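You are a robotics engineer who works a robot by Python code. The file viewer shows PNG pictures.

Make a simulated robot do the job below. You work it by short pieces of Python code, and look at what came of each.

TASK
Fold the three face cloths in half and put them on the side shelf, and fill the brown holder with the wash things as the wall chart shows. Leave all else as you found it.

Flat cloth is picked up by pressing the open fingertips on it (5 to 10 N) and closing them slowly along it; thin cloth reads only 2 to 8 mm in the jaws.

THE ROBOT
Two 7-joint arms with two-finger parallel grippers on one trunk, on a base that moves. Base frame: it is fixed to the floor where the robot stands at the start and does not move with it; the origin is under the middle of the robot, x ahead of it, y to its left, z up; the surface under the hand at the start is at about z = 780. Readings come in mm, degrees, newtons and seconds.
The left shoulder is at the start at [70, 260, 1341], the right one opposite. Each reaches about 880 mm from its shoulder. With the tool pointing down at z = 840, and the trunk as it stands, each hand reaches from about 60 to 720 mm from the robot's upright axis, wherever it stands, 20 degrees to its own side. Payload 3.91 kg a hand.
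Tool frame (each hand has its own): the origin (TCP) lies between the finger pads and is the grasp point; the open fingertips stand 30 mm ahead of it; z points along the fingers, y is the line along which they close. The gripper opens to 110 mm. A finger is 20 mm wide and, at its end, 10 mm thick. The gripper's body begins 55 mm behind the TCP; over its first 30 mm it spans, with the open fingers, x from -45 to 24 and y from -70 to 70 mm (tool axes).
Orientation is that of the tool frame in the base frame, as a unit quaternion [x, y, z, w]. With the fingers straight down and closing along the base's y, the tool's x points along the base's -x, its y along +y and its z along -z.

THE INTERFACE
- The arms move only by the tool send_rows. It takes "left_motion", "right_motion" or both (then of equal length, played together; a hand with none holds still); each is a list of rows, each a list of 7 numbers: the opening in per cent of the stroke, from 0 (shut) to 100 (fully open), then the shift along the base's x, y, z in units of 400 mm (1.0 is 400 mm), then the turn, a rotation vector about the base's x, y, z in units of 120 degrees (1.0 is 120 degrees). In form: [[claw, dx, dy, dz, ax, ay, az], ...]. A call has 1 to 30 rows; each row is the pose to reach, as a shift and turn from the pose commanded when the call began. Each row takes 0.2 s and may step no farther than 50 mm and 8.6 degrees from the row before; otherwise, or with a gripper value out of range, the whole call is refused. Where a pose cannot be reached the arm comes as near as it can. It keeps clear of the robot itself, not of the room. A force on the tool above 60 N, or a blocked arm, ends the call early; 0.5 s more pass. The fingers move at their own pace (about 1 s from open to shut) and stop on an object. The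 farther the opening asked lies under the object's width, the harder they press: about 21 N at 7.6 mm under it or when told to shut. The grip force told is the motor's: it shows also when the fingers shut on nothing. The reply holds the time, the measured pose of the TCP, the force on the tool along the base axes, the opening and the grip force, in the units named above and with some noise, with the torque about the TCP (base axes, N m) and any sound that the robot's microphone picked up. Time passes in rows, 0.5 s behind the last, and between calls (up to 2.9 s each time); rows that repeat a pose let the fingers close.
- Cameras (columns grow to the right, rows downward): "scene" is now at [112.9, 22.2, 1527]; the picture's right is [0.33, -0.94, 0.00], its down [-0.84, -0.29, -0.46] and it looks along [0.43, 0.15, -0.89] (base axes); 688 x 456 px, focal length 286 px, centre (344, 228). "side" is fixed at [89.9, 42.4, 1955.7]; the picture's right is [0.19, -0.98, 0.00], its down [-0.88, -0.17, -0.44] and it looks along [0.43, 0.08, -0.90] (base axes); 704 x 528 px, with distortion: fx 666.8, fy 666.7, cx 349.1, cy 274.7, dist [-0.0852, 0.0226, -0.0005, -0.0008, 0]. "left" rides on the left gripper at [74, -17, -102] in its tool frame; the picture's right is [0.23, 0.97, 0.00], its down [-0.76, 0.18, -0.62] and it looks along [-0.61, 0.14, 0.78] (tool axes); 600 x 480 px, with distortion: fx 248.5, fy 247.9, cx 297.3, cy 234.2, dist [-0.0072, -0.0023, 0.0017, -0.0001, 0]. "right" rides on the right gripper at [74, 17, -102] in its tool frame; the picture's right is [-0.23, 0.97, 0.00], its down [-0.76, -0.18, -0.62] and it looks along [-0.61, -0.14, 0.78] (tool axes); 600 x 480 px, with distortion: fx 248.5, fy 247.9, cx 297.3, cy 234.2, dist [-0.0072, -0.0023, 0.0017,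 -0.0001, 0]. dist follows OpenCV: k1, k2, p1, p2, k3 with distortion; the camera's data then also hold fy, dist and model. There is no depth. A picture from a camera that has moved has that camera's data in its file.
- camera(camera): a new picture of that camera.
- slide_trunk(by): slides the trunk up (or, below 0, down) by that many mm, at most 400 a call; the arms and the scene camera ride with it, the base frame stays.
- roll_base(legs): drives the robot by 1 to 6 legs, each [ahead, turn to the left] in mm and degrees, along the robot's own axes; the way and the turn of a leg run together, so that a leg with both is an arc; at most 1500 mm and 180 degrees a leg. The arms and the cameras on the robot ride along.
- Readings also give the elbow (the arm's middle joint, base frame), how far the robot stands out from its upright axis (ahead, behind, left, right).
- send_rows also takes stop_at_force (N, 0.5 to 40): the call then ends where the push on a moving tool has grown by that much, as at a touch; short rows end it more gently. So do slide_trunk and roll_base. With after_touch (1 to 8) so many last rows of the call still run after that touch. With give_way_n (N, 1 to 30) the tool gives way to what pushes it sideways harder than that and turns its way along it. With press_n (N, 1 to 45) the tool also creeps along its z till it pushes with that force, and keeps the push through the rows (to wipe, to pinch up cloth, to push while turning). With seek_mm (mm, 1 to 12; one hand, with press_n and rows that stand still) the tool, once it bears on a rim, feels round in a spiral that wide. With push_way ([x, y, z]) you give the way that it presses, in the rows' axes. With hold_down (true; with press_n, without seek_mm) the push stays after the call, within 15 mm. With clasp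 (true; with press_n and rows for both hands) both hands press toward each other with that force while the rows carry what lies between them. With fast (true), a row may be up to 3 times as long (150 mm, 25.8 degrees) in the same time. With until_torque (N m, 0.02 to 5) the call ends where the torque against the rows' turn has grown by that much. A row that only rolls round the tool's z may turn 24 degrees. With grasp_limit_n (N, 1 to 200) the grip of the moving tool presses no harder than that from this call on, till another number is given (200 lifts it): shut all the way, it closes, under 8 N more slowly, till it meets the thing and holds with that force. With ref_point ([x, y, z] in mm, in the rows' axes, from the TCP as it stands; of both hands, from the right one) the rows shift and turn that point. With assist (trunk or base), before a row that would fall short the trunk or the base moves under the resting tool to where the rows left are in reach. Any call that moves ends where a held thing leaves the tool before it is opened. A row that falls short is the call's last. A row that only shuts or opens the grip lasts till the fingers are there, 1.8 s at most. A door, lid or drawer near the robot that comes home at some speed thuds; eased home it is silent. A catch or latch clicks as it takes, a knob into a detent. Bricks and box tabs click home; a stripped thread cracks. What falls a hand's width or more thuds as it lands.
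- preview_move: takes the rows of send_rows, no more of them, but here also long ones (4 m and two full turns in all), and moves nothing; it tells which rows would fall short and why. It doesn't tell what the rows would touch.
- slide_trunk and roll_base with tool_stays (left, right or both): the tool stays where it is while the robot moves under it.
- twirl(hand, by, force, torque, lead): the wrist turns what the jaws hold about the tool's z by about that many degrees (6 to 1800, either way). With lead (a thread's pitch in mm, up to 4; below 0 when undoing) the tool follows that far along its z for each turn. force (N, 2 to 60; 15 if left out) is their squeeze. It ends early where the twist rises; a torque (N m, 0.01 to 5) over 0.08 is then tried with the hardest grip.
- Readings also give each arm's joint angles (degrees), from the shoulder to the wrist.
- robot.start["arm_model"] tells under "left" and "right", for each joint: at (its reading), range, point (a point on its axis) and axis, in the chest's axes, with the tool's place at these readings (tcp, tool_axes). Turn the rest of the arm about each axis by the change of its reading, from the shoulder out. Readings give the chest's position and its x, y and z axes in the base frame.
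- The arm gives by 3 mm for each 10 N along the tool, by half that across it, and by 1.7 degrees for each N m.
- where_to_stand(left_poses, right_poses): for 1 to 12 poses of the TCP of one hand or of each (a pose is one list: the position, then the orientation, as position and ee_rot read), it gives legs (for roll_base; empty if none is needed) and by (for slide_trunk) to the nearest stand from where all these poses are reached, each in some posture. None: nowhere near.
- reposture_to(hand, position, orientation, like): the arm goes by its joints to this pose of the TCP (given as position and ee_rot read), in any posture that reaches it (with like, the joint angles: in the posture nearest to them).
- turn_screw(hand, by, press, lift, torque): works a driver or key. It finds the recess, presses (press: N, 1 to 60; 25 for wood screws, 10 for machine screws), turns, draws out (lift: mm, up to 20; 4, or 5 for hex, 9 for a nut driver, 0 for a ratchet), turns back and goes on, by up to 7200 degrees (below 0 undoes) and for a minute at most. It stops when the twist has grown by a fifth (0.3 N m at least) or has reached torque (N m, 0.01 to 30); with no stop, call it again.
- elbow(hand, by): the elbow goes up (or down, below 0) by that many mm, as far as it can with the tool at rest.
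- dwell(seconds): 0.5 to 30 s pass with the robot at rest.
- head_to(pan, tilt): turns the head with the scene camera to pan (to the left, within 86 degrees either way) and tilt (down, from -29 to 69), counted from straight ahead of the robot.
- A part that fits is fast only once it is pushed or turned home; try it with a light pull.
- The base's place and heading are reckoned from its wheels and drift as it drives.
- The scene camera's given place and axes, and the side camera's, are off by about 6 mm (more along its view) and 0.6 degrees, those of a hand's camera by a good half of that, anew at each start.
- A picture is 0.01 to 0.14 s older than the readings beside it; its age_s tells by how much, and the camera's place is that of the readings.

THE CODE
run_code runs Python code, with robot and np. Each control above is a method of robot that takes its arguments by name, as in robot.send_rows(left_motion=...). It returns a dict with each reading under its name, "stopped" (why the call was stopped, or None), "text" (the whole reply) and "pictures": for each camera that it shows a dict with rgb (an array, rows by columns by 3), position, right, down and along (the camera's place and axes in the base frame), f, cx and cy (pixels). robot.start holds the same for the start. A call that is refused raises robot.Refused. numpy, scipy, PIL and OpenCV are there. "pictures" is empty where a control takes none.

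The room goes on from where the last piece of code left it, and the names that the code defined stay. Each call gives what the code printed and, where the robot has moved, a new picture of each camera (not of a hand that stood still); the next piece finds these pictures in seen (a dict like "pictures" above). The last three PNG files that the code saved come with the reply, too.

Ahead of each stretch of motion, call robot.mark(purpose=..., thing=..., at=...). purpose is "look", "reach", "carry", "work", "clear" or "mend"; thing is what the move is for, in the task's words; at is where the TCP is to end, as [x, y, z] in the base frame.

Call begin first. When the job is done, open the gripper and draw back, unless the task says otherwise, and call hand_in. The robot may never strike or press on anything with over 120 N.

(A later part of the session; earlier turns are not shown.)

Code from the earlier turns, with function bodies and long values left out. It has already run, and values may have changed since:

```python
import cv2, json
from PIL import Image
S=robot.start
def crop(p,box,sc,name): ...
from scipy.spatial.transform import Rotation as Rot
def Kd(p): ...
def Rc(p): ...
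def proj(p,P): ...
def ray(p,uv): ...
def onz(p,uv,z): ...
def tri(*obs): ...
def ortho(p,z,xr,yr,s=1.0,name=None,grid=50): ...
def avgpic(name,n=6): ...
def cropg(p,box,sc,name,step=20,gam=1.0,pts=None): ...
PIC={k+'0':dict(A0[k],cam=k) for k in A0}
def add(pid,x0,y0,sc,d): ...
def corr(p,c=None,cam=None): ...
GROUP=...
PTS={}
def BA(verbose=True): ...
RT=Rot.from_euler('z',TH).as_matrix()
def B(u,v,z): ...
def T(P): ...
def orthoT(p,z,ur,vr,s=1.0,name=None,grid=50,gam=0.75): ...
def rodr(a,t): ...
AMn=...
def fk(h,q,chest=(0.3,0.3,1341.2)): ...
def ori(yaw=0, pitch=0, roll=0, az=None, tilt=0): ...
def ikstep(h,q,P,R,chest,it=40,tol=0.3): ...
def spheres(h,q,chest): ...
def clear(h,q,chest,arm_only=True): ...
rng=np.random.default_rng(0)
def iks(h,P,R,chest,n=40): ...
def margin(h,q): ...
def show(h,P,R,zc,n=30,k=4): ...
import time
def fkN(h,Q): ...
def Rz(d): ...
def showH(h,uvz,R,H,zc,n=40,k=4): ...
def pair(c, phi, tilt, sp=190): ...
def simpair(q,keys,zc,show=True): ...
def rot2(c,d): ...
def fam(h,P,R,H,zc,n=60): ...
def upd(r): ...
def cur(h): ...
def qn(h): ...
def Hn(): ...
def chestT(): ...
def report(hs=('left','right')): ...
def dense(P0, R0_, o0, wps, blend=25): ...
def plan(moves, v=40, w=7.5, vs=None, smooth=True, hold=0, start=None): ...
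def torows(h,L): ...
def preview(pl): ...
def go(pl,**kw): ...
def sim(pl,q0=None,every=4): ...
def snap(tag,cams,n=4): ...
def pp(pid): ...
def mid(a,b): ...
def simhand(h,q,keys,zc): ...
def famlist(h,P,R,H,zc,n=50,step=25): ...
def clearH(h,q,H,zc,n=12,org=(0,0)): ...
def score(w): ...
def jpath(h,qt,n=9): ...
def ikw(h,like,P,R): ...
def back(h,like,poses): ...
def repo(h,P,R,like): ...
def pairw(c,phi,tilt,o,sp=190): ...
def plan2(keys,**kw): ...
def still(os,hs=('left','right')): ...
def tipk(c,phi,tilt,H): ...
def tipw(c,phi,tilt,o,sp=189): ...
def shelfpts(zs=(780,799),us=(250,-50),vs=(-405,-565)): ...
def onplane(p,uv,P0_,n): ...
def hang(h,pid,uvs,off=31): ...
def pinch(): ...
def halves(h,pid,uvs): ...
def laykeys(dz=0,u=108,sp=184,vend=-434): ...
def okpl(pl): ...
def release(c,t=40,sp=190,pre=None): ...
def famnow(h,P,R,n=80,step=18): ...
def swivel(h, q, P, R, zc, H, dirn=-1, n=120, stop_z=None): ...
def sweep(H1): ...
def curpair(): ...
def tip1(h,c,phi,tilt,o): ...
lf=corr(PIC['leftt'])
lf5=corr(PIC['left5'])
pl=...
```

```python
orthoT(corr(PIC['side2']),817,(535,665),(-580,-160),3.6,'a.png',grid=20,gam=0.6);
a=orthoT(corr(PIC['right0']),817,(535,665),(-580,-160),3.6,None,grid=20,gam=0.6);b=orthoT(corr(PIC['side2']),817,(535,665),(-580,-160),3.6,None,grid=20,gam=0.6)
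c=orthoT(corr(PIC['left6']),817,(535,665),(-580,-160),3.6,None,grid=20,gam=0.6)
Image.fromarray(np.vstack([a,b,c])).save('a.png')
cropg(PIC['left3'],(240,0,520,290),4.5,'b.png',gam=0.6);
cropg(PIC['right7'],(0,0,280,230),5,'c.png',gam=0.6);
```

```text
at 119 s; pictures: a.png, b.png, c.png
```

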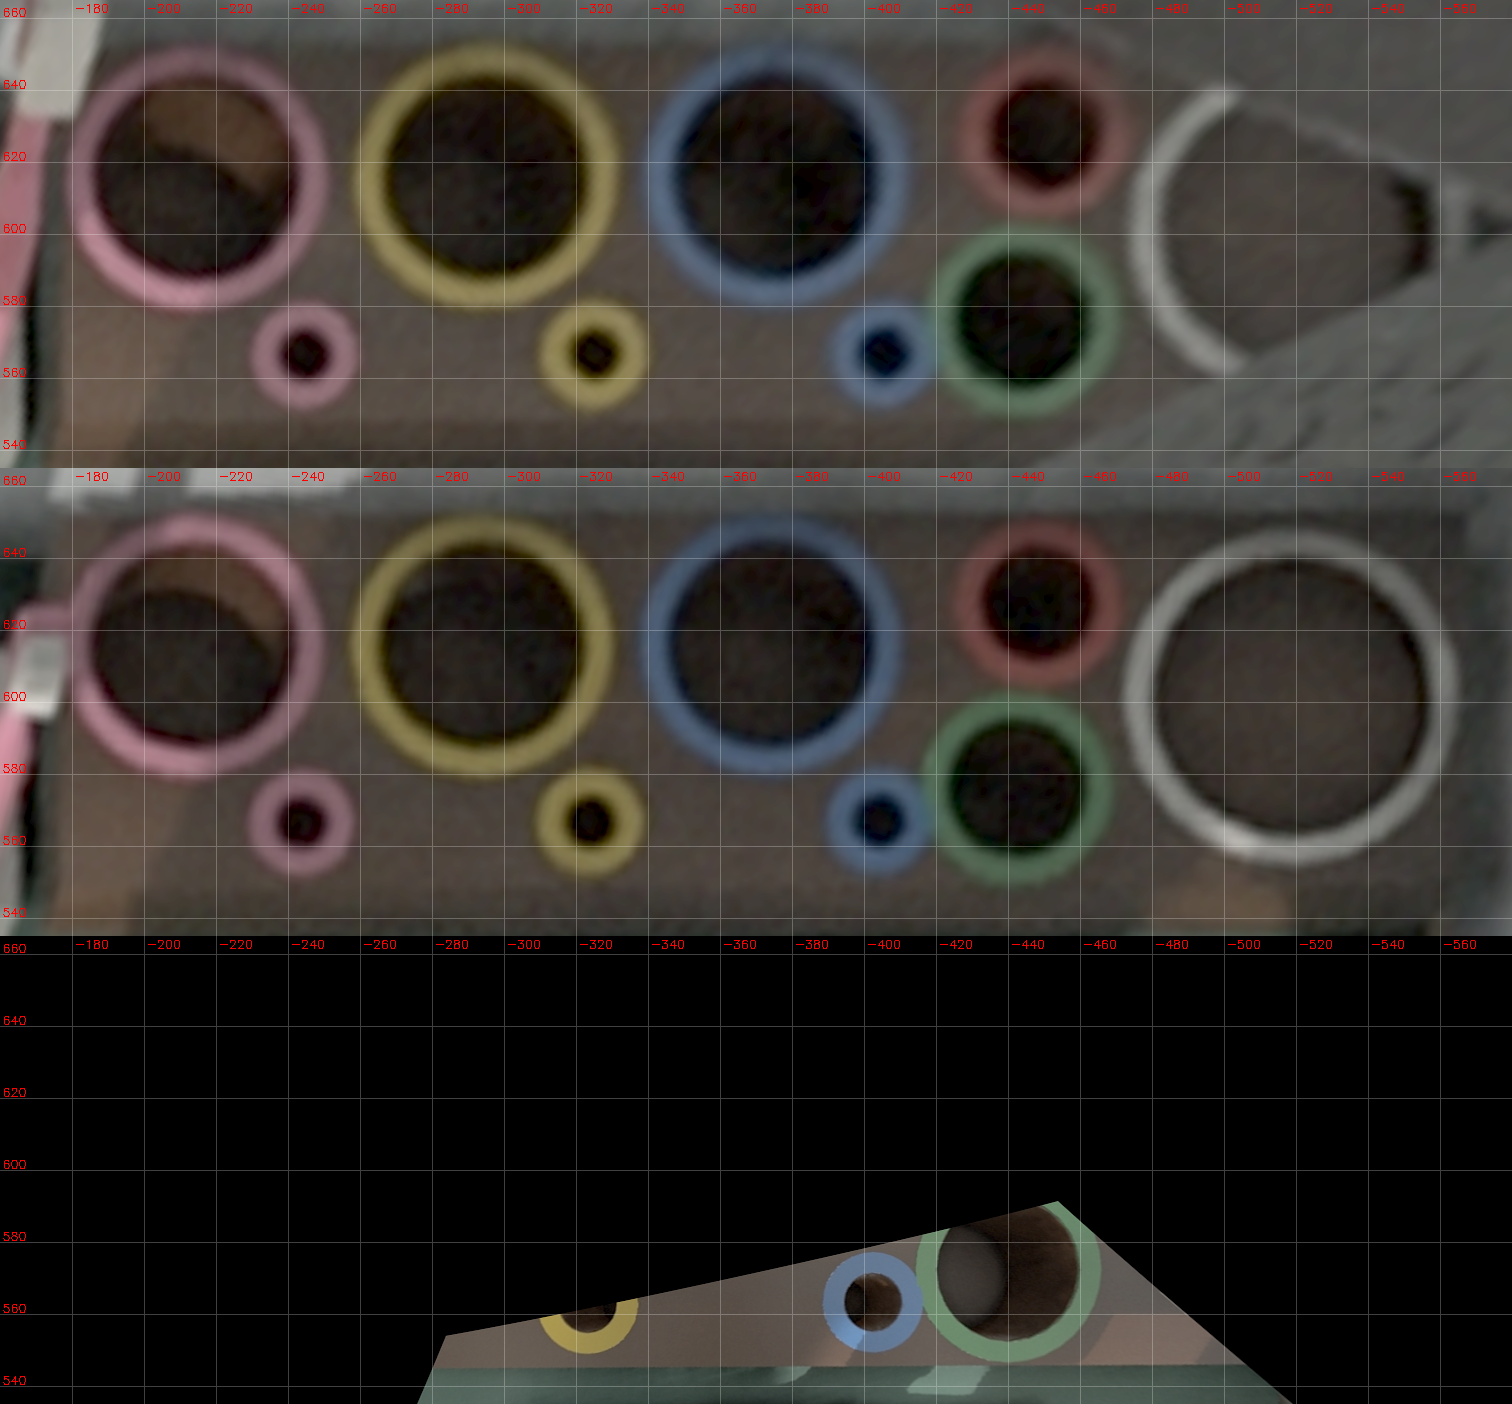

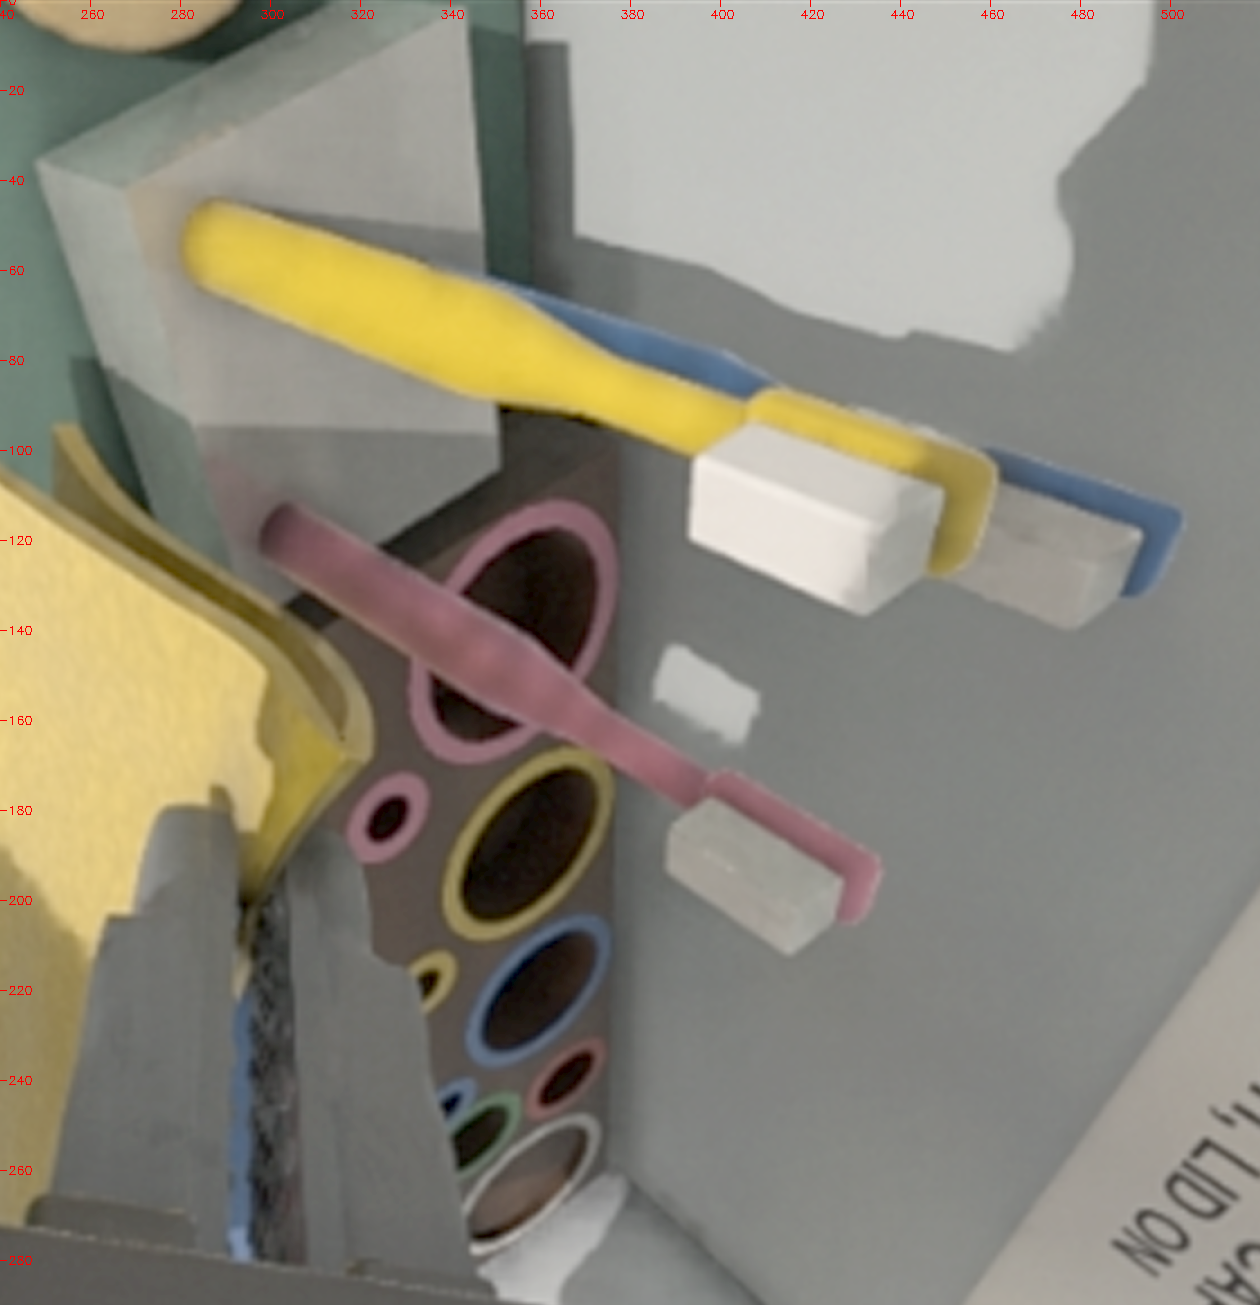

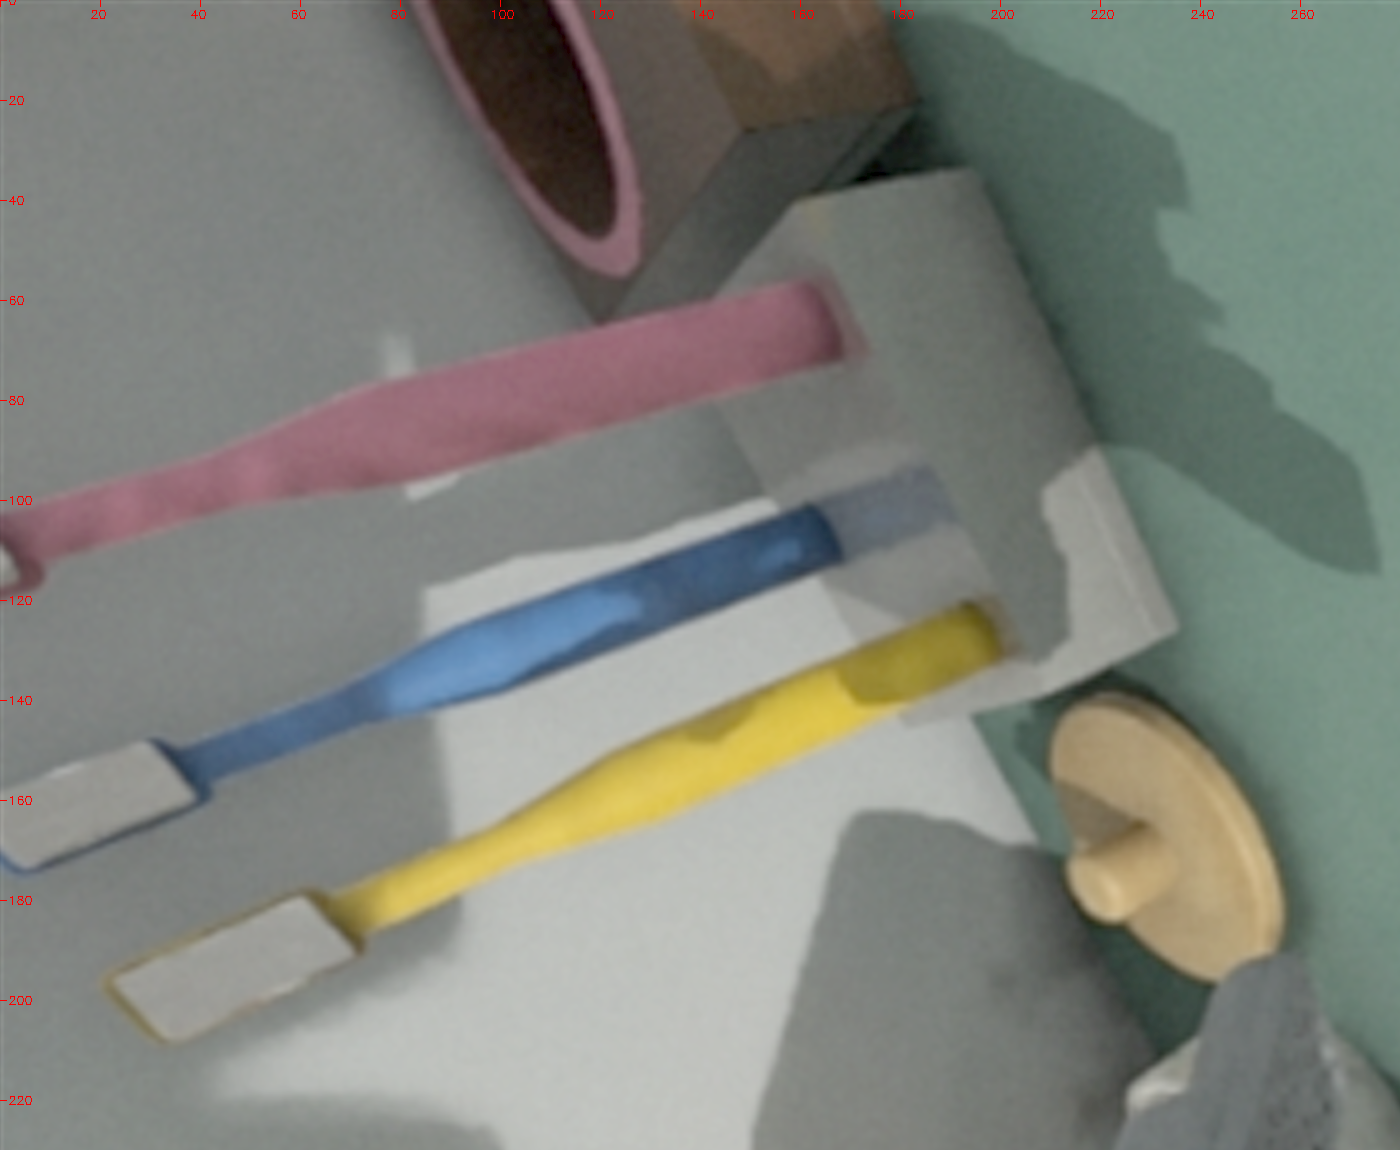

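```python
add('left3',240,0,4.5,dict(yb0=(215,247),pb0=(281,528),yb1=(968,510),pb1=(859,888),bb1=(1157,550),rps=(388,817),rp=(513,631),ry=(527,844),rb=(538,990),rr=(565,1078)))
add('right0',270,0,4,dict(yb0=(440,638),pb0=(304,716),bb0=(420,765),pb1=(380,957),bb1=(537,1008)))
add('side2',330,220,5,dict(yb0=(125,497),pb0=(273,471),yb1=(126,323),bb1=(180,195),pb1=(288,293)))
add('scene1',320,160,5,dict(yb0=(178,279),bb0=(217,215),pb0=(268,273),yb1=(187,143),bb1=(233,77),pb1=(293,137)))
add('left1',0,40,4,dict(yb0=(315,453),bb0=(328,562),bb1=(14,768)))
GROUP['blk']=['yb0','pb0','bb0'];GROUP['top']=['yb1','pb1','bb1']
BA()
for n in PTS:
    if n not in GROUP['cloth']: print(n,T(PTS[n]),end='; ')
print()
def toolray(h,pid,P,R,uv,z=None,x=None,y=None):
    p=corr(PIC[pid]);o=R.T@(p['position']-P);v=R.T@ray(p,uv)
    k,val=(2,z) if z is not None else (0,x) if x is not None else (1,y)
    return o+v*(val-o[k])/v[k]
P,R=np.array(S['left_position']),Rot.from_quat(S['left_ee_rot']).as_matrix()
for uv in((90,252),(485,309)): print('body bottom',toolray('left','left0',P,R,uv,z=-55),toolray('left','left0',P,R,uv,x=24))
for uv in((28,320),(528,375),(0,358),(50,335),(500,378)): print('body',uv,toolray('left','left0',P,R,uv,x=24))
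for uv in((198,162),(182,158),(161,177),(143,181),(70,238),(110,243),(388,202),(405,207),(425,233),(470,305)): print('finger',uv,toolray('left','left0',P,R,uv,x=10))
```

```text
scene [ 2.22  3.32 -2.77 -0.06 -0.26  0.28]
side [ 1.99  5.57  4.08 -0.38  0.52  0.04]
left [ 1.64 -0.15  3.88 -0.04 -0.18 -0.07]
right [ 0.44 -3.33  1.03  0.2   0.38  0.58]
rms 0.5090515187182195 [('right0', 'dish', array([0.6, 1.6])), ('scene0', 'rb', array([-1.2, -0.1])), ('left1', 'rp', array([ 1.4, -0.4])), ('left3', 'yb0', array([-0.2, -1.3])), ('left3', 'rp', array([0.2, 1.3]))]
dish [573.3  51.9 817.7]; kb [608.6 320.  874.2]; knob [572.5 -35.5 810.2]; kp [609.5 218.5 874.2]; ky [610.5 113.9 874.2]; lot [553.5 162.9 869.1]; rb [ 615.4 -374.8  813.8]; rbs [ 567.3 -404.7  813.8]; rg [ 575.9 -442.7  813.9]; rp [ 614.8 -213.5  813.9]; rps [ 566.7 -244.7  813.9]; rr [ 627.3 -449.2  813.9]; rw [ 600.6 -518.8  813.9]; ry [ 615.  -293.7  813.8]; rys [ 567.5 -324.6  813.9]; soap [557.6 257.4 798.1]; tube1 [ 494.3 -544.8  912. ]; tube2 [ 459.7 -544.   909. ]; bb0 [ 600.9 -123.   813.3]; bb1 [ 598.6 -122.3  960.7]; pb0 [ 555.3 -150.5  813.2]; pb1 [ 555.1 -150.5  960.4]; yb0 [555.9 -95.4 813.3]; yb1 [555.3 -94.5 960.4]; 
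body bottom [ 22.3 -54.3 -55. ] [ 24.  -53.  -56.5]
body bottom [ 23.8  53.9 -55. ] [ 24.   53.7 -55.2]
body (28, 320) [ 24.  -52.7 -74.1]
body (528, 375) [ 24.   53.1 -73.8]
body (0, 358) [ 24.  -51.8 -80.7]
body (50, 335) [ 24.  -47.6 -76.2]
body (500, 378) [ 24.   44.  -75.1]
finger (198, 162) [ 10.  -54.5  28.4]
finger (182, 158) [ 10.  -62.9  29.2]
finger (161, 177) [ 10.  -64.    5.9]
finger (143, 181) [ 10.  -68.9  -0.3]
finger (70, 238) [ 10. -72. -40.]
finger (110, 243) [ 10.  -60.9 -39.5]
finger (388, 202) [10.  55.4 29. ]
finger (405, 207) [10.  66.  27.3]
finger (425, 233) [10.  68.3  2.8]
finger (470, 305) [ 10.   67.4 -41.8]
at 119 s; pictures: none, as the robot has not moved
```

```python
def ikN(h,Q,P,R,it=40):
    rg=AMn[h]['rg'];Q=Q.copy()
    for _ in range(it):
        p,Rr,pts,axs=fkN(h,Q)
        e=np.c_[P-p,200*Rot.from_matrix(R@Rr.transpose(0,2,1)).as_rotvec()];n=np.linalg.norm(e,axis=1);e=e*np.minimum(1,100/(n+1e-9))[:,None]
        J=np.concatenate([np.cross(axs,p[:,None]-pts),200*axs],2).transpose(0,2,1)
        dq=np.degrees((J.transpose(0,2,1)@np.linalg.solve(J@J.transpose(0,2,1)+100*np.eye(6),e[...,None]))[...,0])
        Q=np.clip(Q+dq,rg[:,0]+1,rg[:,1]-1)
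    return Q,n,pts
def marg(h,Q): rg=AMn[h]['rg'];return np.minimum(Q-rg[:,0],rg[:,1]-Q).min(1)
SEED=np.array([[30,5,-20,70,-10,-60,0],[45,5,-60,60,-40,-50,0],[10,25,-10,100,10,-80,0],[30,25,20,70,30,-60,0],[20,35,-40,100,-20,-70,0],[55,-5,-80,50,-40,-30,20.]])
def evalstand(h,poses,u0,v0,H,zc):
    M=Rz(-H);Ps=[];Rs=[]
    for nm,c,yaw,pit in poses: Ps.append(M@(np.array(c,float)-[u0,v0,zc]));Rs.append(M@RT.T@ori(yaw,pit))
    k=len(SEED);Q,n,pts=ikN(h,np.tile(SEED,(len(poses),1)),np.repeat(Ps,k,0),np.repeat(Rs,k,0))
    W=pts@Rz(H).T+[u0,v0,zc];wall=np.minimum(657-W[:,3:5,0].max(1),W[:,3:5,1].min(1)+573)-70
    s=np.minimum(np.minimum(marg(h,Q),wall/4),(Q[:,3]-15));s=np.where(n<1,s,-n/3);s=s.reshape(-1,k)
    return s.max(1),Q.reshape(-1,k,7)[np.arange(len(poses)),s.argmax(1)]
PR=[('kb',(600,319,865),20,35),('kp',(600,218,865),20,35),('ky',(600,114,865),20,35),('kyup',(600,114,970),20,35),('lot',(546,155,860),45,35),('dish',(560,50,825),10,35),
('tr1',(470,-100,920),5,35),('tr2',(470,-250,920),0,35),('br',(548,-95,955),0,35),('brup',(548,-150,1000),0,35),('rp',(603,-213,915),12,35),('rb',(603,-375,875),-5,35),('rw',(590,-510,845),-45,35),('paste',(476,-535,895),-90,30),('rr',(618,-449,935),-15,30),('rbs',(558,-404,1000),0,35),('rg',(568,-440,870),-10,35)]
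res=[];t0=time.time()
while time.time()-t0<60:
    x=np.array([rng.uniform(-120,80),rng.uniform(-80,90),rng.uniform(5,45),rng.uniform(1250,1425)])
    s,Q=evalstand('right',PR,*x);res.append((s.min(),x,s,Q))
res.sort(key=lambda a:-a[0]);print(len(res))
for s0,x,s,Q in res[:6]: print(round(s0),x,s.round())
for p_,q in zip(PR,res[0][3]): print(p_[0],q.round())
```

```text
2508
22 [-116.8   64.1   36.8 1390.7] [25. 33. 36. 34. 38. 44. 27. 27. 34. 28. 33. 39. 30. 33. 30. 22. 27.]
22 [-113.9   54.6   43.1 1418.7] [27. 36. 35. 34. 37. 47. 29. 35. 35. 28. 33. 39. 22. 33. 30. 25. 27.]
22 [-118.4   67.9   38.  1361.1] [30. 35. 35. 33. 37. 45. 22. 28. 30. 25. 31. 41. 31. 33. 31. 22. 28.]
22 [-108.2   81.4   36.8 1391.5] [29. 35. 35. 34. 37. 46. 26. 30. 33. 27. 33. 40. 28. 33. 30. 22. 28.]
22 [-109.4   74.3   36.9 1367.4] [30. 35. 35. 33. 37. 45. 23. 28. 30. 25. 32. 40. 31. 33. 30. 22. 28.]
22 [ -81.    77.8   34.5 1410.8] [29. 33. 36. 34. 38. 45. 26. 32. 32. 26. 33. 39. 30. 32. 30. 22. 27.]
kb [ 41.   3. -31.  40.   3. -49.  42.]
kp [ 25.  10. -17.  65.   3. -56.  30.]
ky [ 14.  17.  -6.  78.  -9. -58.  32.]
kyup [ 16.  13.   7.  94. -20. -76.  31.]
lot [ 12.  15.  -0.  81. -32. -52.  26.]
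dish [  5.  21. -10.  82.   1. -56.  40.]
tr1 [-20.  22.  21. 117. -33. -67.  60.]
tr2 [ 12.  88. -83. 112.  14. -44. 115.]
br [ 10.  67. -34. 110. -46. -57. 130.]
brup [ 16.  82. -47. 116. -41. -49. 138.]
rp [-13.  42.  26.  87. -46. -40.  63.]
rb [ 11.  20.  80.  68. -29. -60. -12.]
rw [  9.  33.  70.  45.   5. -44.   5.]
paste [ -0.  31.  57.  63.  41. -73.  26.]
rr [ 16.  30.  80.  65. -15. -71. -17.]
rbs [ 31.  22. 105.  91. -42. -93. -32.]
rg [  8.  23.  88.  65. -31. -58. -12.]
at 119 s; pictures: none, as the robot has not moved
```

```python
def route(p):
    d=lambda yaw,b=12:np.array([-b*np.cos(np.radians(yaw))*np.sin(np.radians(p)),-b*np.sin(np.radians(yaw))*np.sin(np.radians(p)),b*np.cos(np.radians(p))])
    K=[((570,50,815),10),((490,20,880),5),((480,-120,880),-10),((500,-330,880),-30),((599,-519,870),-45),((599,-519,830),-45),((540,-460,930),-60),((476,-544,890),-90),((500,-500,980),-60),((627,-449,960),-15),((627,-449,900),-15),((500,-350,960),-5),
       ((480,-100,950),0),((500,250,920),15),((609,319,855),20),((590,310,900),20),((480,100,920),10),((475,-150,920),0),((520,-330,920),-10),((614,-375,905),-10),((614,-375,865),-10),((500,-300,930),0),((480,-100,950),0),((553,162,850),30),((480,50,920),10),((475,-150,920),0),((600,-213,905),10),((480,-180,970),0),((556,-150,945),0),((556,-150,1010),0),((567,-404,1000),-10),((567,-404,950),-10)]
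    return [(np.array(c,float)+d(y),y,p) for c,y in K]
def track(h,K,X,q0):
    # X: N x 4 stands; batch tracking
    N=len(X);Ms=Rot.from_euler('z',-X[:,2:3],degrees=True).as_matrix();O=np.c_[X[:,0],X[:,1],X[:,3]]
    def tgt(c,y,p): return np.einsum('nij,nj->ni',Ms,c-O),Ms@(RT.T@ori(y,p))
    Q,n,pts=ikN(h,np.tile(q0,(N,1)).astype(float),*tgt(*K[0]),it=30);S_=[];Qs=[Q]
    for a,b in zip(K[:-1],K[1:]):
        m=int(max(np.linalg.norm(b[0]-a[0])/40,abs(b[1]-a[1])/8,1))+1;s=np.full(N,1e9)
        for t in np.linspace(0,1,m+1)[1:]:
            Q,n,pts=ikN(h,Q,*tgt(a[0]+(b[0]-a[0])*t,a[1]+(b[1]-a[1])*t,a[2]+(b[2]-a[2])*t),it=3)
            W=np.einsum('nji,nkj->nki',Ms,pts)+O[:,None];wall=np.minimum(657-W[:,3:5,0].max(1),W[:,3:5,1].min(1)+573)-70
            mg=np.minimum(marg(h,Q),Q[:,3]-12);s=np.minimum(s,np.where(n<2,np.minimum(mg,wall/4),-n/3))
        S_.append(s);Qs.append(Q)
    return np.array(S_).T,np.array(Qs)
for p in(30,40,50):
    N=1500;X=np.c_[rng.uniform(-220,20,N),rng.uniform(-80,110,N),rng.uniform(10,45,N),rng.uniform(1230,1425,N)]
    s,Qs=track('right',route(p),X,[10,15,-10,80,0,-60,30]);o=np.argsort(-s.min(1))[:4]
    print('pitch',p)
    for i in o: print('  ',X[i].round(),round(s[i].min()),s[i].round())
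```

```text
pitch 30
   [ -59.   53.   22. 1336.] 7 [25. 24. 24. 27. 27. 19. 19. 11. 14. 21. 11. 12. 15. 10. 14. 18. 16. 18. 24. 29. 15. 12. 18. 18. 16. 15. 11. 15.  7.  8. 16.]
   [ -28.   69.   18. 1340.] 7 [25. 22. 22. 24. 24. 15.  8.  7. 12. 16.  9. 11. 14. 10. 13. 17. 14. 16. 24. 25. 16. 12. 16. 19. 14. 17.  9. 13.  7.  7. 14.]
   [-101.  -32.   42. 1338.] 6 [23. 22. 21. 25. 25. 15.  8.  7. 10. 16.  9. 11. 13. 18. 26. 16. 13. 15. 23. 26. 16. 12. 16. 17. 13. 18.  8. 13.  6.  6. 13.]
   [ -37.   83.   22. 1342.] 4 [27. 21. 21. 25. 25. 22. 18. 13. 16. 19.  9. 10. 12. 20. 21. 17.  9.  8. 23. 29. 14.  5. 10. 18.  4.  6.  5.  7.  7.  7. 15.]
pitch 40
   [ -99.   65.   37. 1425.] 12 [41. 37. 33. 21. 22. 26. 27. 28. 17. 18. 22. 23. 12. 12. 13. 14. 22. 31. 32. 33. 34. 23. 26. 28. 28. 34. 22. 26. 19. 19. 22.]
   [-134.   61.   24. 1276.] 11 [28. 24. 25. 32. 32. 23. 17. 14. 20. 30. 15. 16. 18. 17. 21. 21. 18. 17. 28. 35. 17. 11. 20. 22. 15. 14. 11. 14. 12. 13. 22.]
   [-120.   74.   17. 1253.] 10 [25. 23. 24. 31. 32. 19. 13. 10. 16. 29. 12. 12. 15. 10. 13. 19. 17. 19. 27. 31. 16. 14. 17. 20. 17. 18. 11. 14. 10. 11. 20.]
   [-152.   38.   27. 1263.] 10 [26. 24. 24. 32. 32. 19. 12. 10. 16. 29. 13. 14. 16. 15. 20. 20. 17. 19. 28. 35. 18. 16. 19. 21. 17. 20. 13. 16. 11. 12. 21.]
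pitch 50
   [-167.   86.   31. 1339.] 13 [39. 34. 35. 28. 24. 33. 36. 36. 22. 23. 22. 22. 13. 13. 13. 15. 25. 29. 35. 36. 36. 23. 26. 30. 26. 33. 22. 27. 24. 21. 25.]
   [-158.  103.   25. 1336.] 11 [39. 35. 36. 29. 21. 34. 37. 36. 23. 24. 20. 20. 15. 11. 12. 14. 27. 30. 35. 36. 36. 24. 27. 31. 27. 34. 24. 28. 25. 22. 25.]
   [-115.   60.   40. 1419.] 10 [40. 37. 29. 26. 22. 32. 34. 29. 21. 22. 18. 21. 10. 12. 15. 15. 19. 28. 32. 36. 23. 24. 28. 25. 27. 34. 23. 27. 26. 25. 26.]
   [-203.   53.   36. 1318.] 8 [39. 34. 35. 28. 27. 34. 33. 33. 24. 25.  9.  8. 25. 15. 24. 28. 26. 29. 33. 34. 36. 23. 27. 33. 26. 33. 23. 28. 16. 17. 23.]
at 119 s; pictures: none, as the robot has not moved
```

```python
from scipy.ndimage import map_coordinates,gaussian_filter
def circ(c,r,z,n=48,a0=0,a1=360):
    a=np.radians(np.linspace(a0,a1,n,endpoint=False));return np.c_[c[0]+r*np.cos(a),c[1]+r*np.sin(a),np.full(n,z)]@RT.T
def over(pid,box,sc,circs,name=None,gam=0.6,p=None):
    q=p or corr(PIC[pid]);return cropg(PIC[pid],box,sc,name,gam=gam,step=10,pts=proj(q,np.vstack([circ(*c) for c in circs])))
C=[((571,50.5),38,821),((571,50.5),34,821),((571,50.5),38,781),((572.5,-35.5),37.5,790),((572.5,-35.5),37.5,785),((572.5,-35.5),7,811)]
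a=over('left2',(395,100,535,240),6,C);b=over('right0',(385,60,525,200),6,C)
Image.fromarray(np.hstack([a,b])).save('a.png')
cropg(PIC['right7'],(200,125,270,205),10,'b.png',gam=0.6,step=10);
C=[((557.8,257),24.5,782),((557.8,257),24.5,796),((557.8,257),21,800),((553.5,162.6),18,781),((553.5,162.6),18,845),((553.5,162.6),10,871),((609,319.5),29,875),((609,319.5),25,781),((609.7,218),29,875),((609.7,218),25,781)]
over('left0',(185,90,385,220),7,C,'c.png');
```

```text
at 119 s; pictures: a.png, b.png, c.png
```

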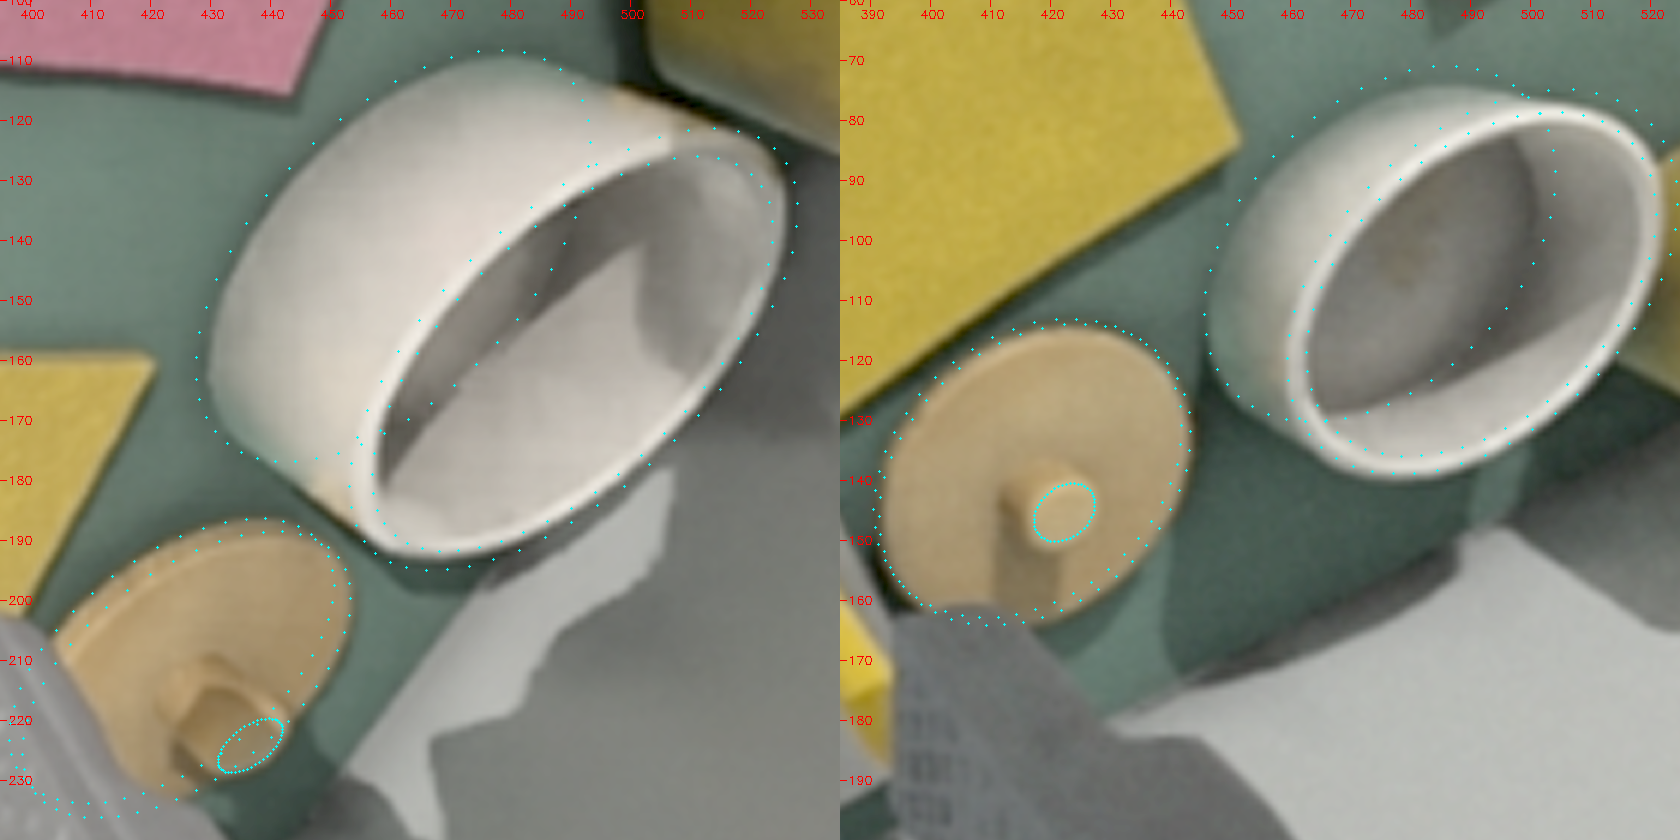

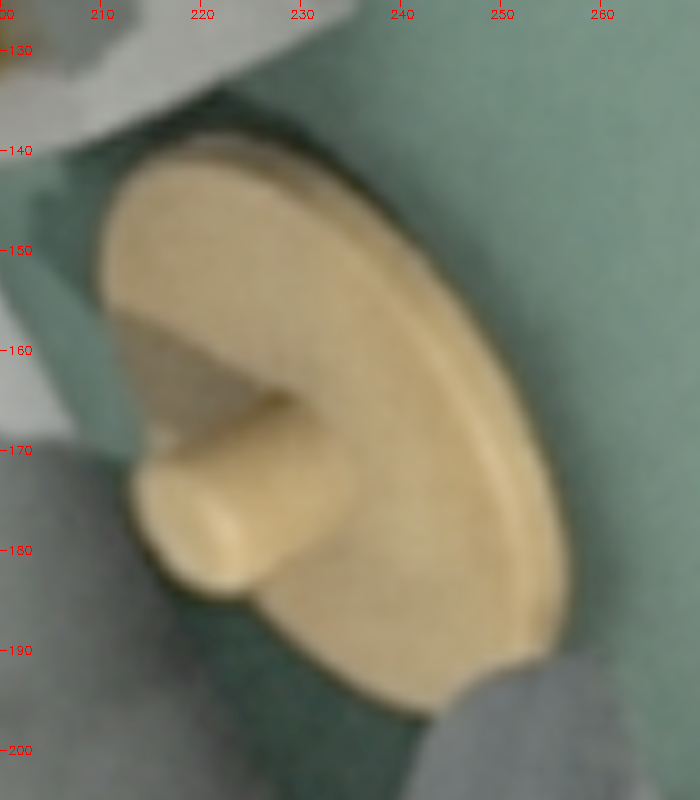

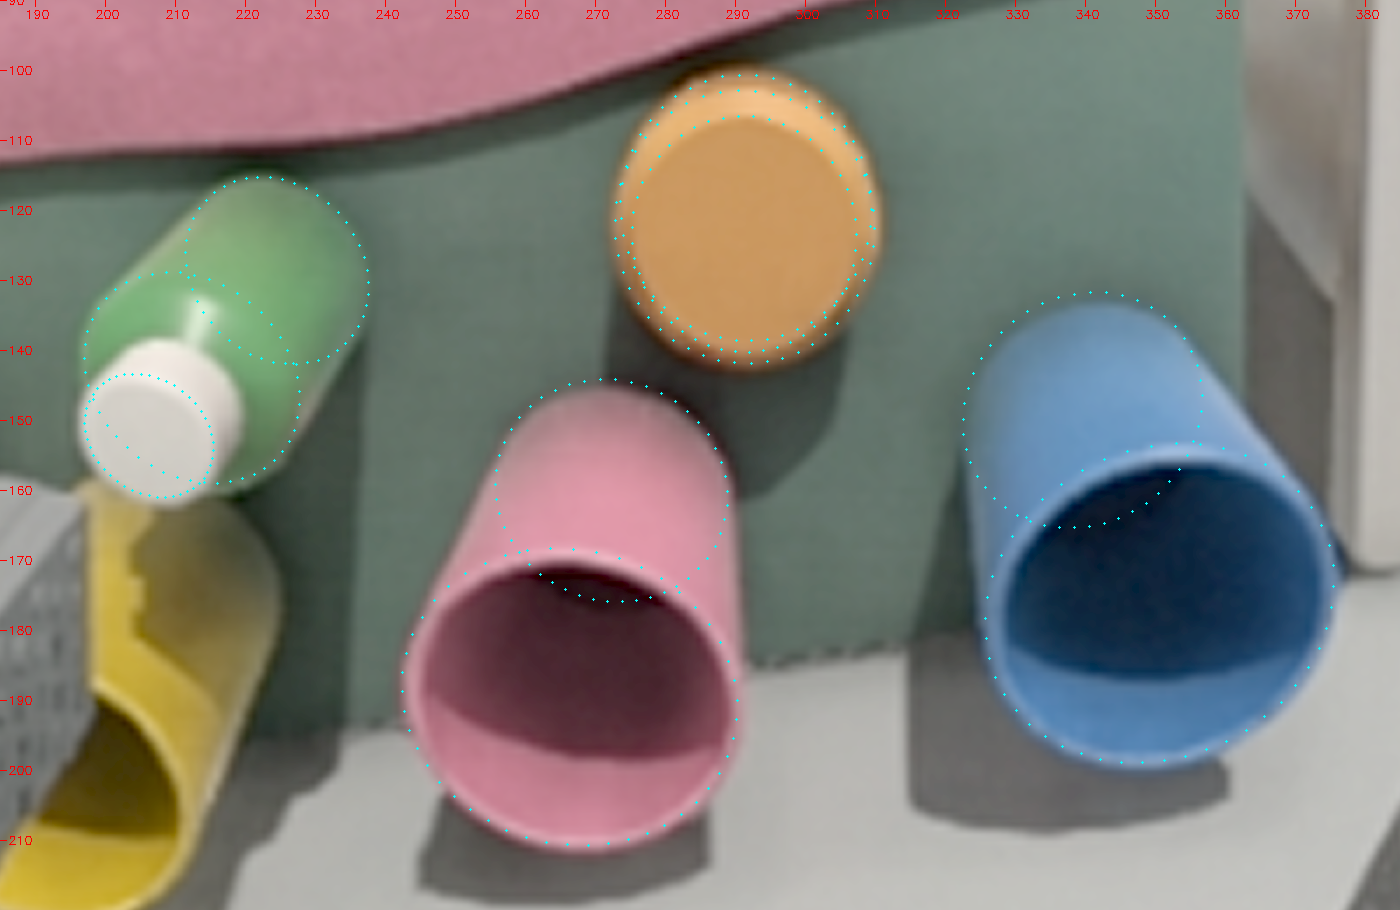

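```python
N=1200;X=np.c_[rng.uniform(-140,-60,N),rng.uniform(20,100,N),rng.uniform(28,44,N),np.full(N,1405.)]
s,Qs=track('right',route(40),X,[10,15,-10,80,0,-60,30]);o=np.argsort(-s.min(1))[:8]
for i in o: print('  ',X[i].round(),round(s[i].min()),s[i].round())
i=o[0]
for k,q in zip(route(40),Qs[:,i]): print(k[0].round(),k[1],q.round(),np.round(clearH('right',q,X[i,2],1405,org=X[i,:2])),(Rz(X[i,2])@fk('right',q,(0,0,1405))[2][3]+[X[i,0],X[i,1],0]).round())
```

```text
[-113.   69.   43. 1405.] 17 [35. 32. 28. 21. 22. 26. 26. 27. 17. 18. 22. 20. 18. 18. 19. 20. 24. 28. 32. 33. 26. 20. 23. 28. 24. 31. 20. 24. 18. 21. 23.]
   [-121.   64.   44. 1405.] 17 [36. 33. 29. 21. 20. 26. 27. 27. 17. 18. 22. 21. 21. 21. 21. 22. 25. 29. 32. 33. 27. 21. 24. 29. 25. 32. 21. 25. 17. 20. 23.]
   [-106.   81.   44. 1405.] 16 [34. 31. 24. 21. 20. 26. 25. 26. 18. 19. 22. 19. 16. 17. 18. 19. 23. 26. 29. 33. 22. 19. 22. 26. 23. 28. 20. 24. 24. 20. 22.]
   [-100.   92.   40. 1405.] 16 [34. 32. 28. 21. 20. 26. 26. 27. 17. 19. 22. 20. 16. 16. 17. 18. 24. 29. 32. 33. 26. 20. 22. 27. 24. 31. 20. 24. 20. 22. 23.]
   [-109.   81.   40. 1405.] 16 [36. 33. 31. 21. 21. 26. 27. 27. 17. 19. 22. 21. 19. 18. 18. 20. 25. 29. 32. 33. 29. 21. 24. 29. 25. 32. 21. 25. 16. 20. 23.]
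   [-110.   79.   40. 1405.] 16 [36. 33. 31. 21. 21. 26. 27. 27. 17. 19. 22. 21. 19. 18. 18. 20. 25. 29. 32. 33. 29. 20. 23. 29. 25. 32. 21. 25. 16. 20. 23.]
   [ -95.   99.   37. 1405.] 16 [35. 32. 30. 21. 20. 26. 26. 27. 17. 19. 22. 20. 16. 16. 16. 18. 24. 29. 32. 33. 28. 20. 23. 27. 24. 31. 20. 24. 19. 22. 23.]
   [-101.   86.   39. 1405.] 16 [35. 32. 30. 21. 22. 26. 26. 27. 17. 18. 22. 20. 16. 16. 16. 17. 24. 28. 32. 33. 28. 20. 23. 28. 24. 31. 20. 24. 16. 20. 23.]
[562.  49. 824.] 10 [ -4.  21.  -4.  84.   9. -48.  36.] [142.  90. 167.] [ 213. -167. 1050.]
[482.  19. 889.] 5 [-16.  24. -11. 109.  32. -62.  28.] [223. 155. 173.] [ 170. -224. 1061.]
[ 472. -119.  889.] -10 [-30.  25.   5. 112.  25. -60.  42.] [217. 155. 177.] [ 121. -289. 1093.]
[ 493. -326.  889.] -30 [-38.  25.  36.  99.  -7. -53.  69.] [174. 155. 183.] [  97. -329. 1125.]
[ 594. -514.  879.] -45 [-23.  43.  45.  49. -16. -35.  70.] [ 83. 145. 262.] [ 245. -329. 1155.]
[ 594. -514.  839.] -45 [-15.  44.  39.  35. -11. -26.  66.] [ 83. 105. 265.] [ 275. -306. 1150.]
[ 536. -453.  939.] -60 [-29.  32.  53.  84. -16. -68.  81.] [126. 205. 220.] [ 170. -325. 1125.]
[ 476. -536.  899.] -90 [-26.  34.  53.  66.  -4. -72.  90.] [ 86. 165. 229.] [ 191. -322. 1128.]
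[ 496. -493.  989.] -60 [-29.  26.  71.  91. -28. -72.  74.] [116. 247. 199.] [ 140. -315. 1113.]
[ 620. -447.  969.] -15 [-26.  40.  65.  68. -43. -36.  53.] [ 78. 235. 255.] [ 219. -341. 1156.]
[ 620. -447.  909.] -15 [-23.  39.  58.  58. -33. -29.  46.] [ 83. 175. 251.] [ 228. -325. 1144.]
[ 492. -349.  969.] -5 [-37.  21.  67. 103. -52. -39.  61.] [135. 235. 173.] [  83. -327. 1124.]
[ 472. -100.  959.] 0 [-21.   3.  39. 124. -20. -68.  33.] [233. 186. 101.] [  59. -179. 1045.]
[493. 248. 929.] 15 [ 12.  -5. -11.  91.  57. -57. -21.] [210. 189.  60.] [ 164.   29. 1042.]
[602. 316. 864.] 20 [ 30.  -4.   2.  51.  24. -39.  -0.] [ 99. 130.  90.] [ 256.   92. 1093.]
[583. 307. 909.] 20 [ 25.  -4.  -1.  67.  31. -50.  -6.] [118. 175.  77.] [ 233.   76. 1076.]
[472.  99. 929.] 10 [ -5.   3.  -5. 112.  53. -63. -18.] [232. 173.  98.] [ 123.  -88. 1026.]
[ 467. -150.  929.] 0 [-30.  10.  37. 118. -21. -57.  45.] [239. 195. 125.] [  55. -250. 1075.]
[ 512. -329.  929.] -10 [-36.  22.  54.  99. -35. -42.  59.] [170. 195. 178.] [  95. -322. 1118.]
[ 606. -374.  914.] -10 [-27.  35.  52.  75. -34. -33.  54.] [ 98. 180. 234.] [ 195. -326. 1133.]
[ 606. -374.  874.] -10 [-24.  35.  47.  67. -28. -29.  49.] [ 98. 140. 231.] [ 203. -313. 1123.]
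[ 492. -300.  939.] 0 [-40.  22.  54. 104. -40. -37.  59.] [169. 205. 175.] [  78. -334. 1131.]
[ 472. -100.  959.] 0 [-26.  10.  32. 124. -15. -67.  40.] [233. 199. 124.] [  71. -226. 1060.]
[546. 158. 859.] 30 [  2.  11.   4.  87.  -4. -51.  17.] [148. 125. 130.] [ 199.  -97. 1035.]
[472.  49. 929.] 10 [-13.  16.  -6. 116.  39. -67.   6.] [232. 184. 144.] [ 143. -183. 1042.]
[ 467. -150.  929.] 0 [-36.  19.  29. 118. -14. -56.  51.] [204. 195. 155.] [  74. -298. 1101.]
[ 592. -214.  914.] 10 [-28.  36.  35.  91. -33. -34.  58.] [112. 180. 234.] [ 194. -327. 1134.]
[ 472. -180.  979.] 0 [-40.  26.  39. 124. -37. -57.  75.] [164. 245. 188.] [  97. -339. 1135.]
[ 548. -150.  954.] 0 [-27.  30.  32. 111. -32. -58.  68.] [158. 220. 208.] [ 166. -305. 1108.]
[ 548. -150. 1019.] 0 [-24.  36.  41. 119. -66. -61.  98.] [158. 257. 234.] [ 209. -313. 1125.]
[ 559. -403. 1009.] -10 [-40.  35.  67.  92. -52. -36.  71.] [ 94. 275. 236.] [ 151. -372. 1173.]
[ 559. -403.  959.] -10 [-37.  33.  61.  86. -42. -34.  62.] [101. 225. 225.] [ 149. -356. 1154.]
at 119 s; pictures: none, as the robot has not moved
```

```python
def ringimg(im,ur,vr,s):
    for c,col in(((0,0),(0,255,0)),((-113,69),(255,0,255))): cv2.circle(im,(int((vr[1]-c[1])*s),int((ur[1]-c[0])*s)),int(280*s),col,1)
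    return im
ur,vr=(-900,500),(-600,800)
a=ringimg(orthoT(corr(PIC['right1']),0,ur,vr,0.55,None,grid=100),ur,vr,.55);b=ringimg(orthoT(corr(PIC['scene7']),780,ur,vr,0.55,None,grid=100),ur,vr,.55)
Image.fromarray(np.hstack([a,b])).save('a.png')
# sweep of arms along the drive
def sweepdrive(legs):
    u,v=T(chestT()[0])[:2];H=Hn();w={h:1e9 for h in('left','right')}
    for d,a in legs:
        for k in range(30):
            H+=a/60;u+=d/30*np.cos(np.radians(H));v+=d/30*np.sin(np.radians(H));H+=a/60
            for h in w: w[h]=min(w[h],clearH(h,qn(h),H,1405,n=16,org=(u,v))[0])
    print(round(u),round(v),round(H),w,{h:(Rz(H)@fk(h,qn(h),(0,0,1405))[0]+[u,v,0]).round() for h in w})
sweepdrive([[-141,67],[0,40]])
```

```text
-113 69 42 {'left': np.float64(142.59529511004894), 'right': np.float64(60.07675973821193)} {'left': array([220., 396., 905.]), 'right': array([252., 190., 896.])}
at 119 s; pictures: a.png
```

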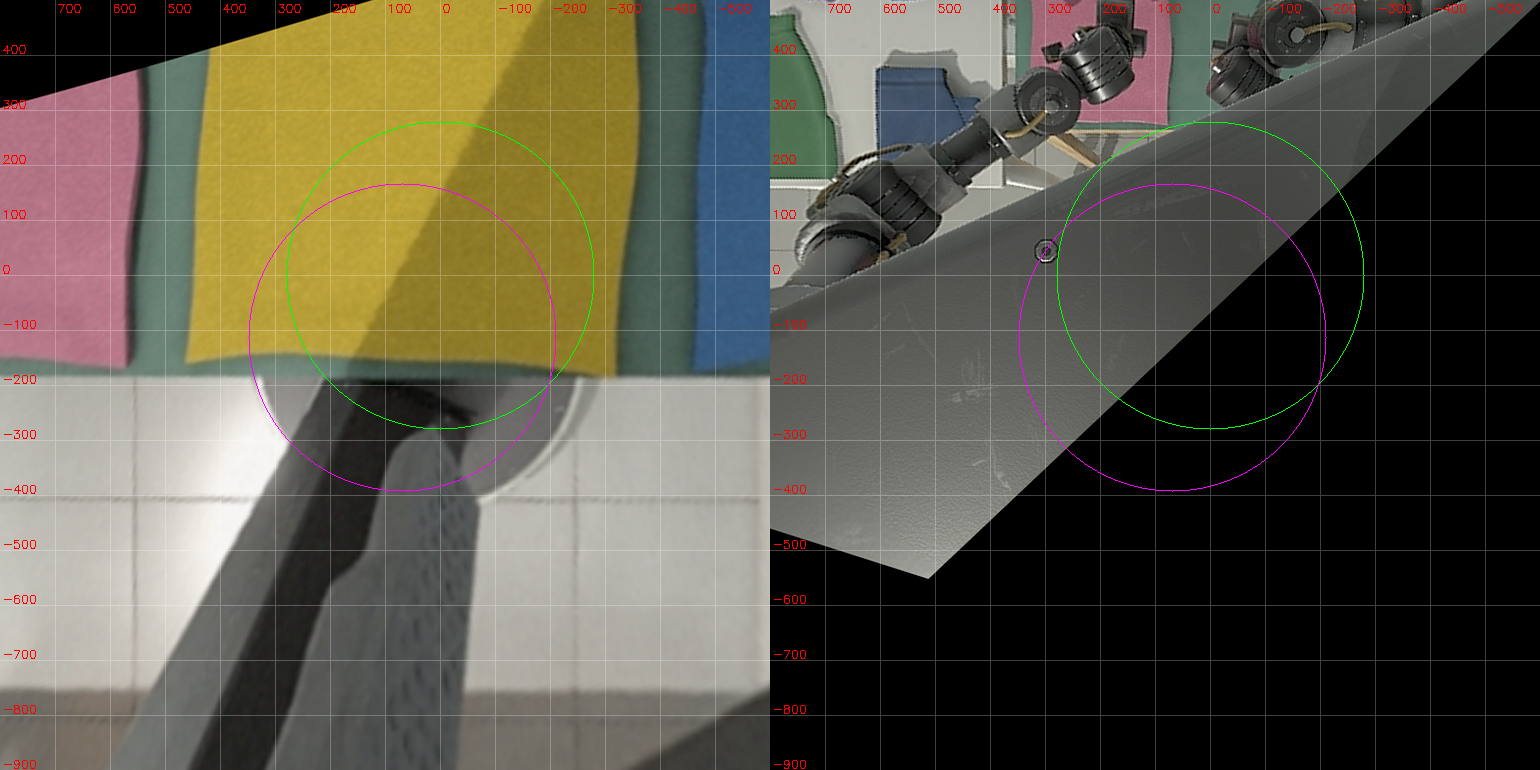

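```python
robot.mark(purpose='reach',thing='soap',at=list(B(545,250,812)))
r=upd(robot.roll_base(legs=[[-141,67],[0,40]]));report()
print(T(chestT()[0]),Hn())
```

```text
stopped None base [-130.7, 20.8, 64.6] chest [-132.2, 20.8, 1405.7] out [510.0, 280.0, 400.0, 480.0]
left T [220.3 396.9 905.6] z [ 0.477  0.149 -0.866] x [-0.291  0.957  0.004] open 39.8 gf 0.1 F [-0.3 -0.3  0.3] 
    q [ 25.  14. -58.  97. -35. -70. -19.] elbT [-151.  476. 1075.]
right T [251.  190.3 895.7] z [ 0.587  0.183 -0.788] x [ 0.295 -0.955 -0.001] open 39.9 gf 0.0 F [-0.3  0.5 -0.4] 
    q [  38.   27. -104.  114.   -4. -102.   36.] elbT [ 364.  -45. 1123.]
[-113.8   70.4 1405.7] 41.8
at 125 s; pictures: scene, right, left, side
```

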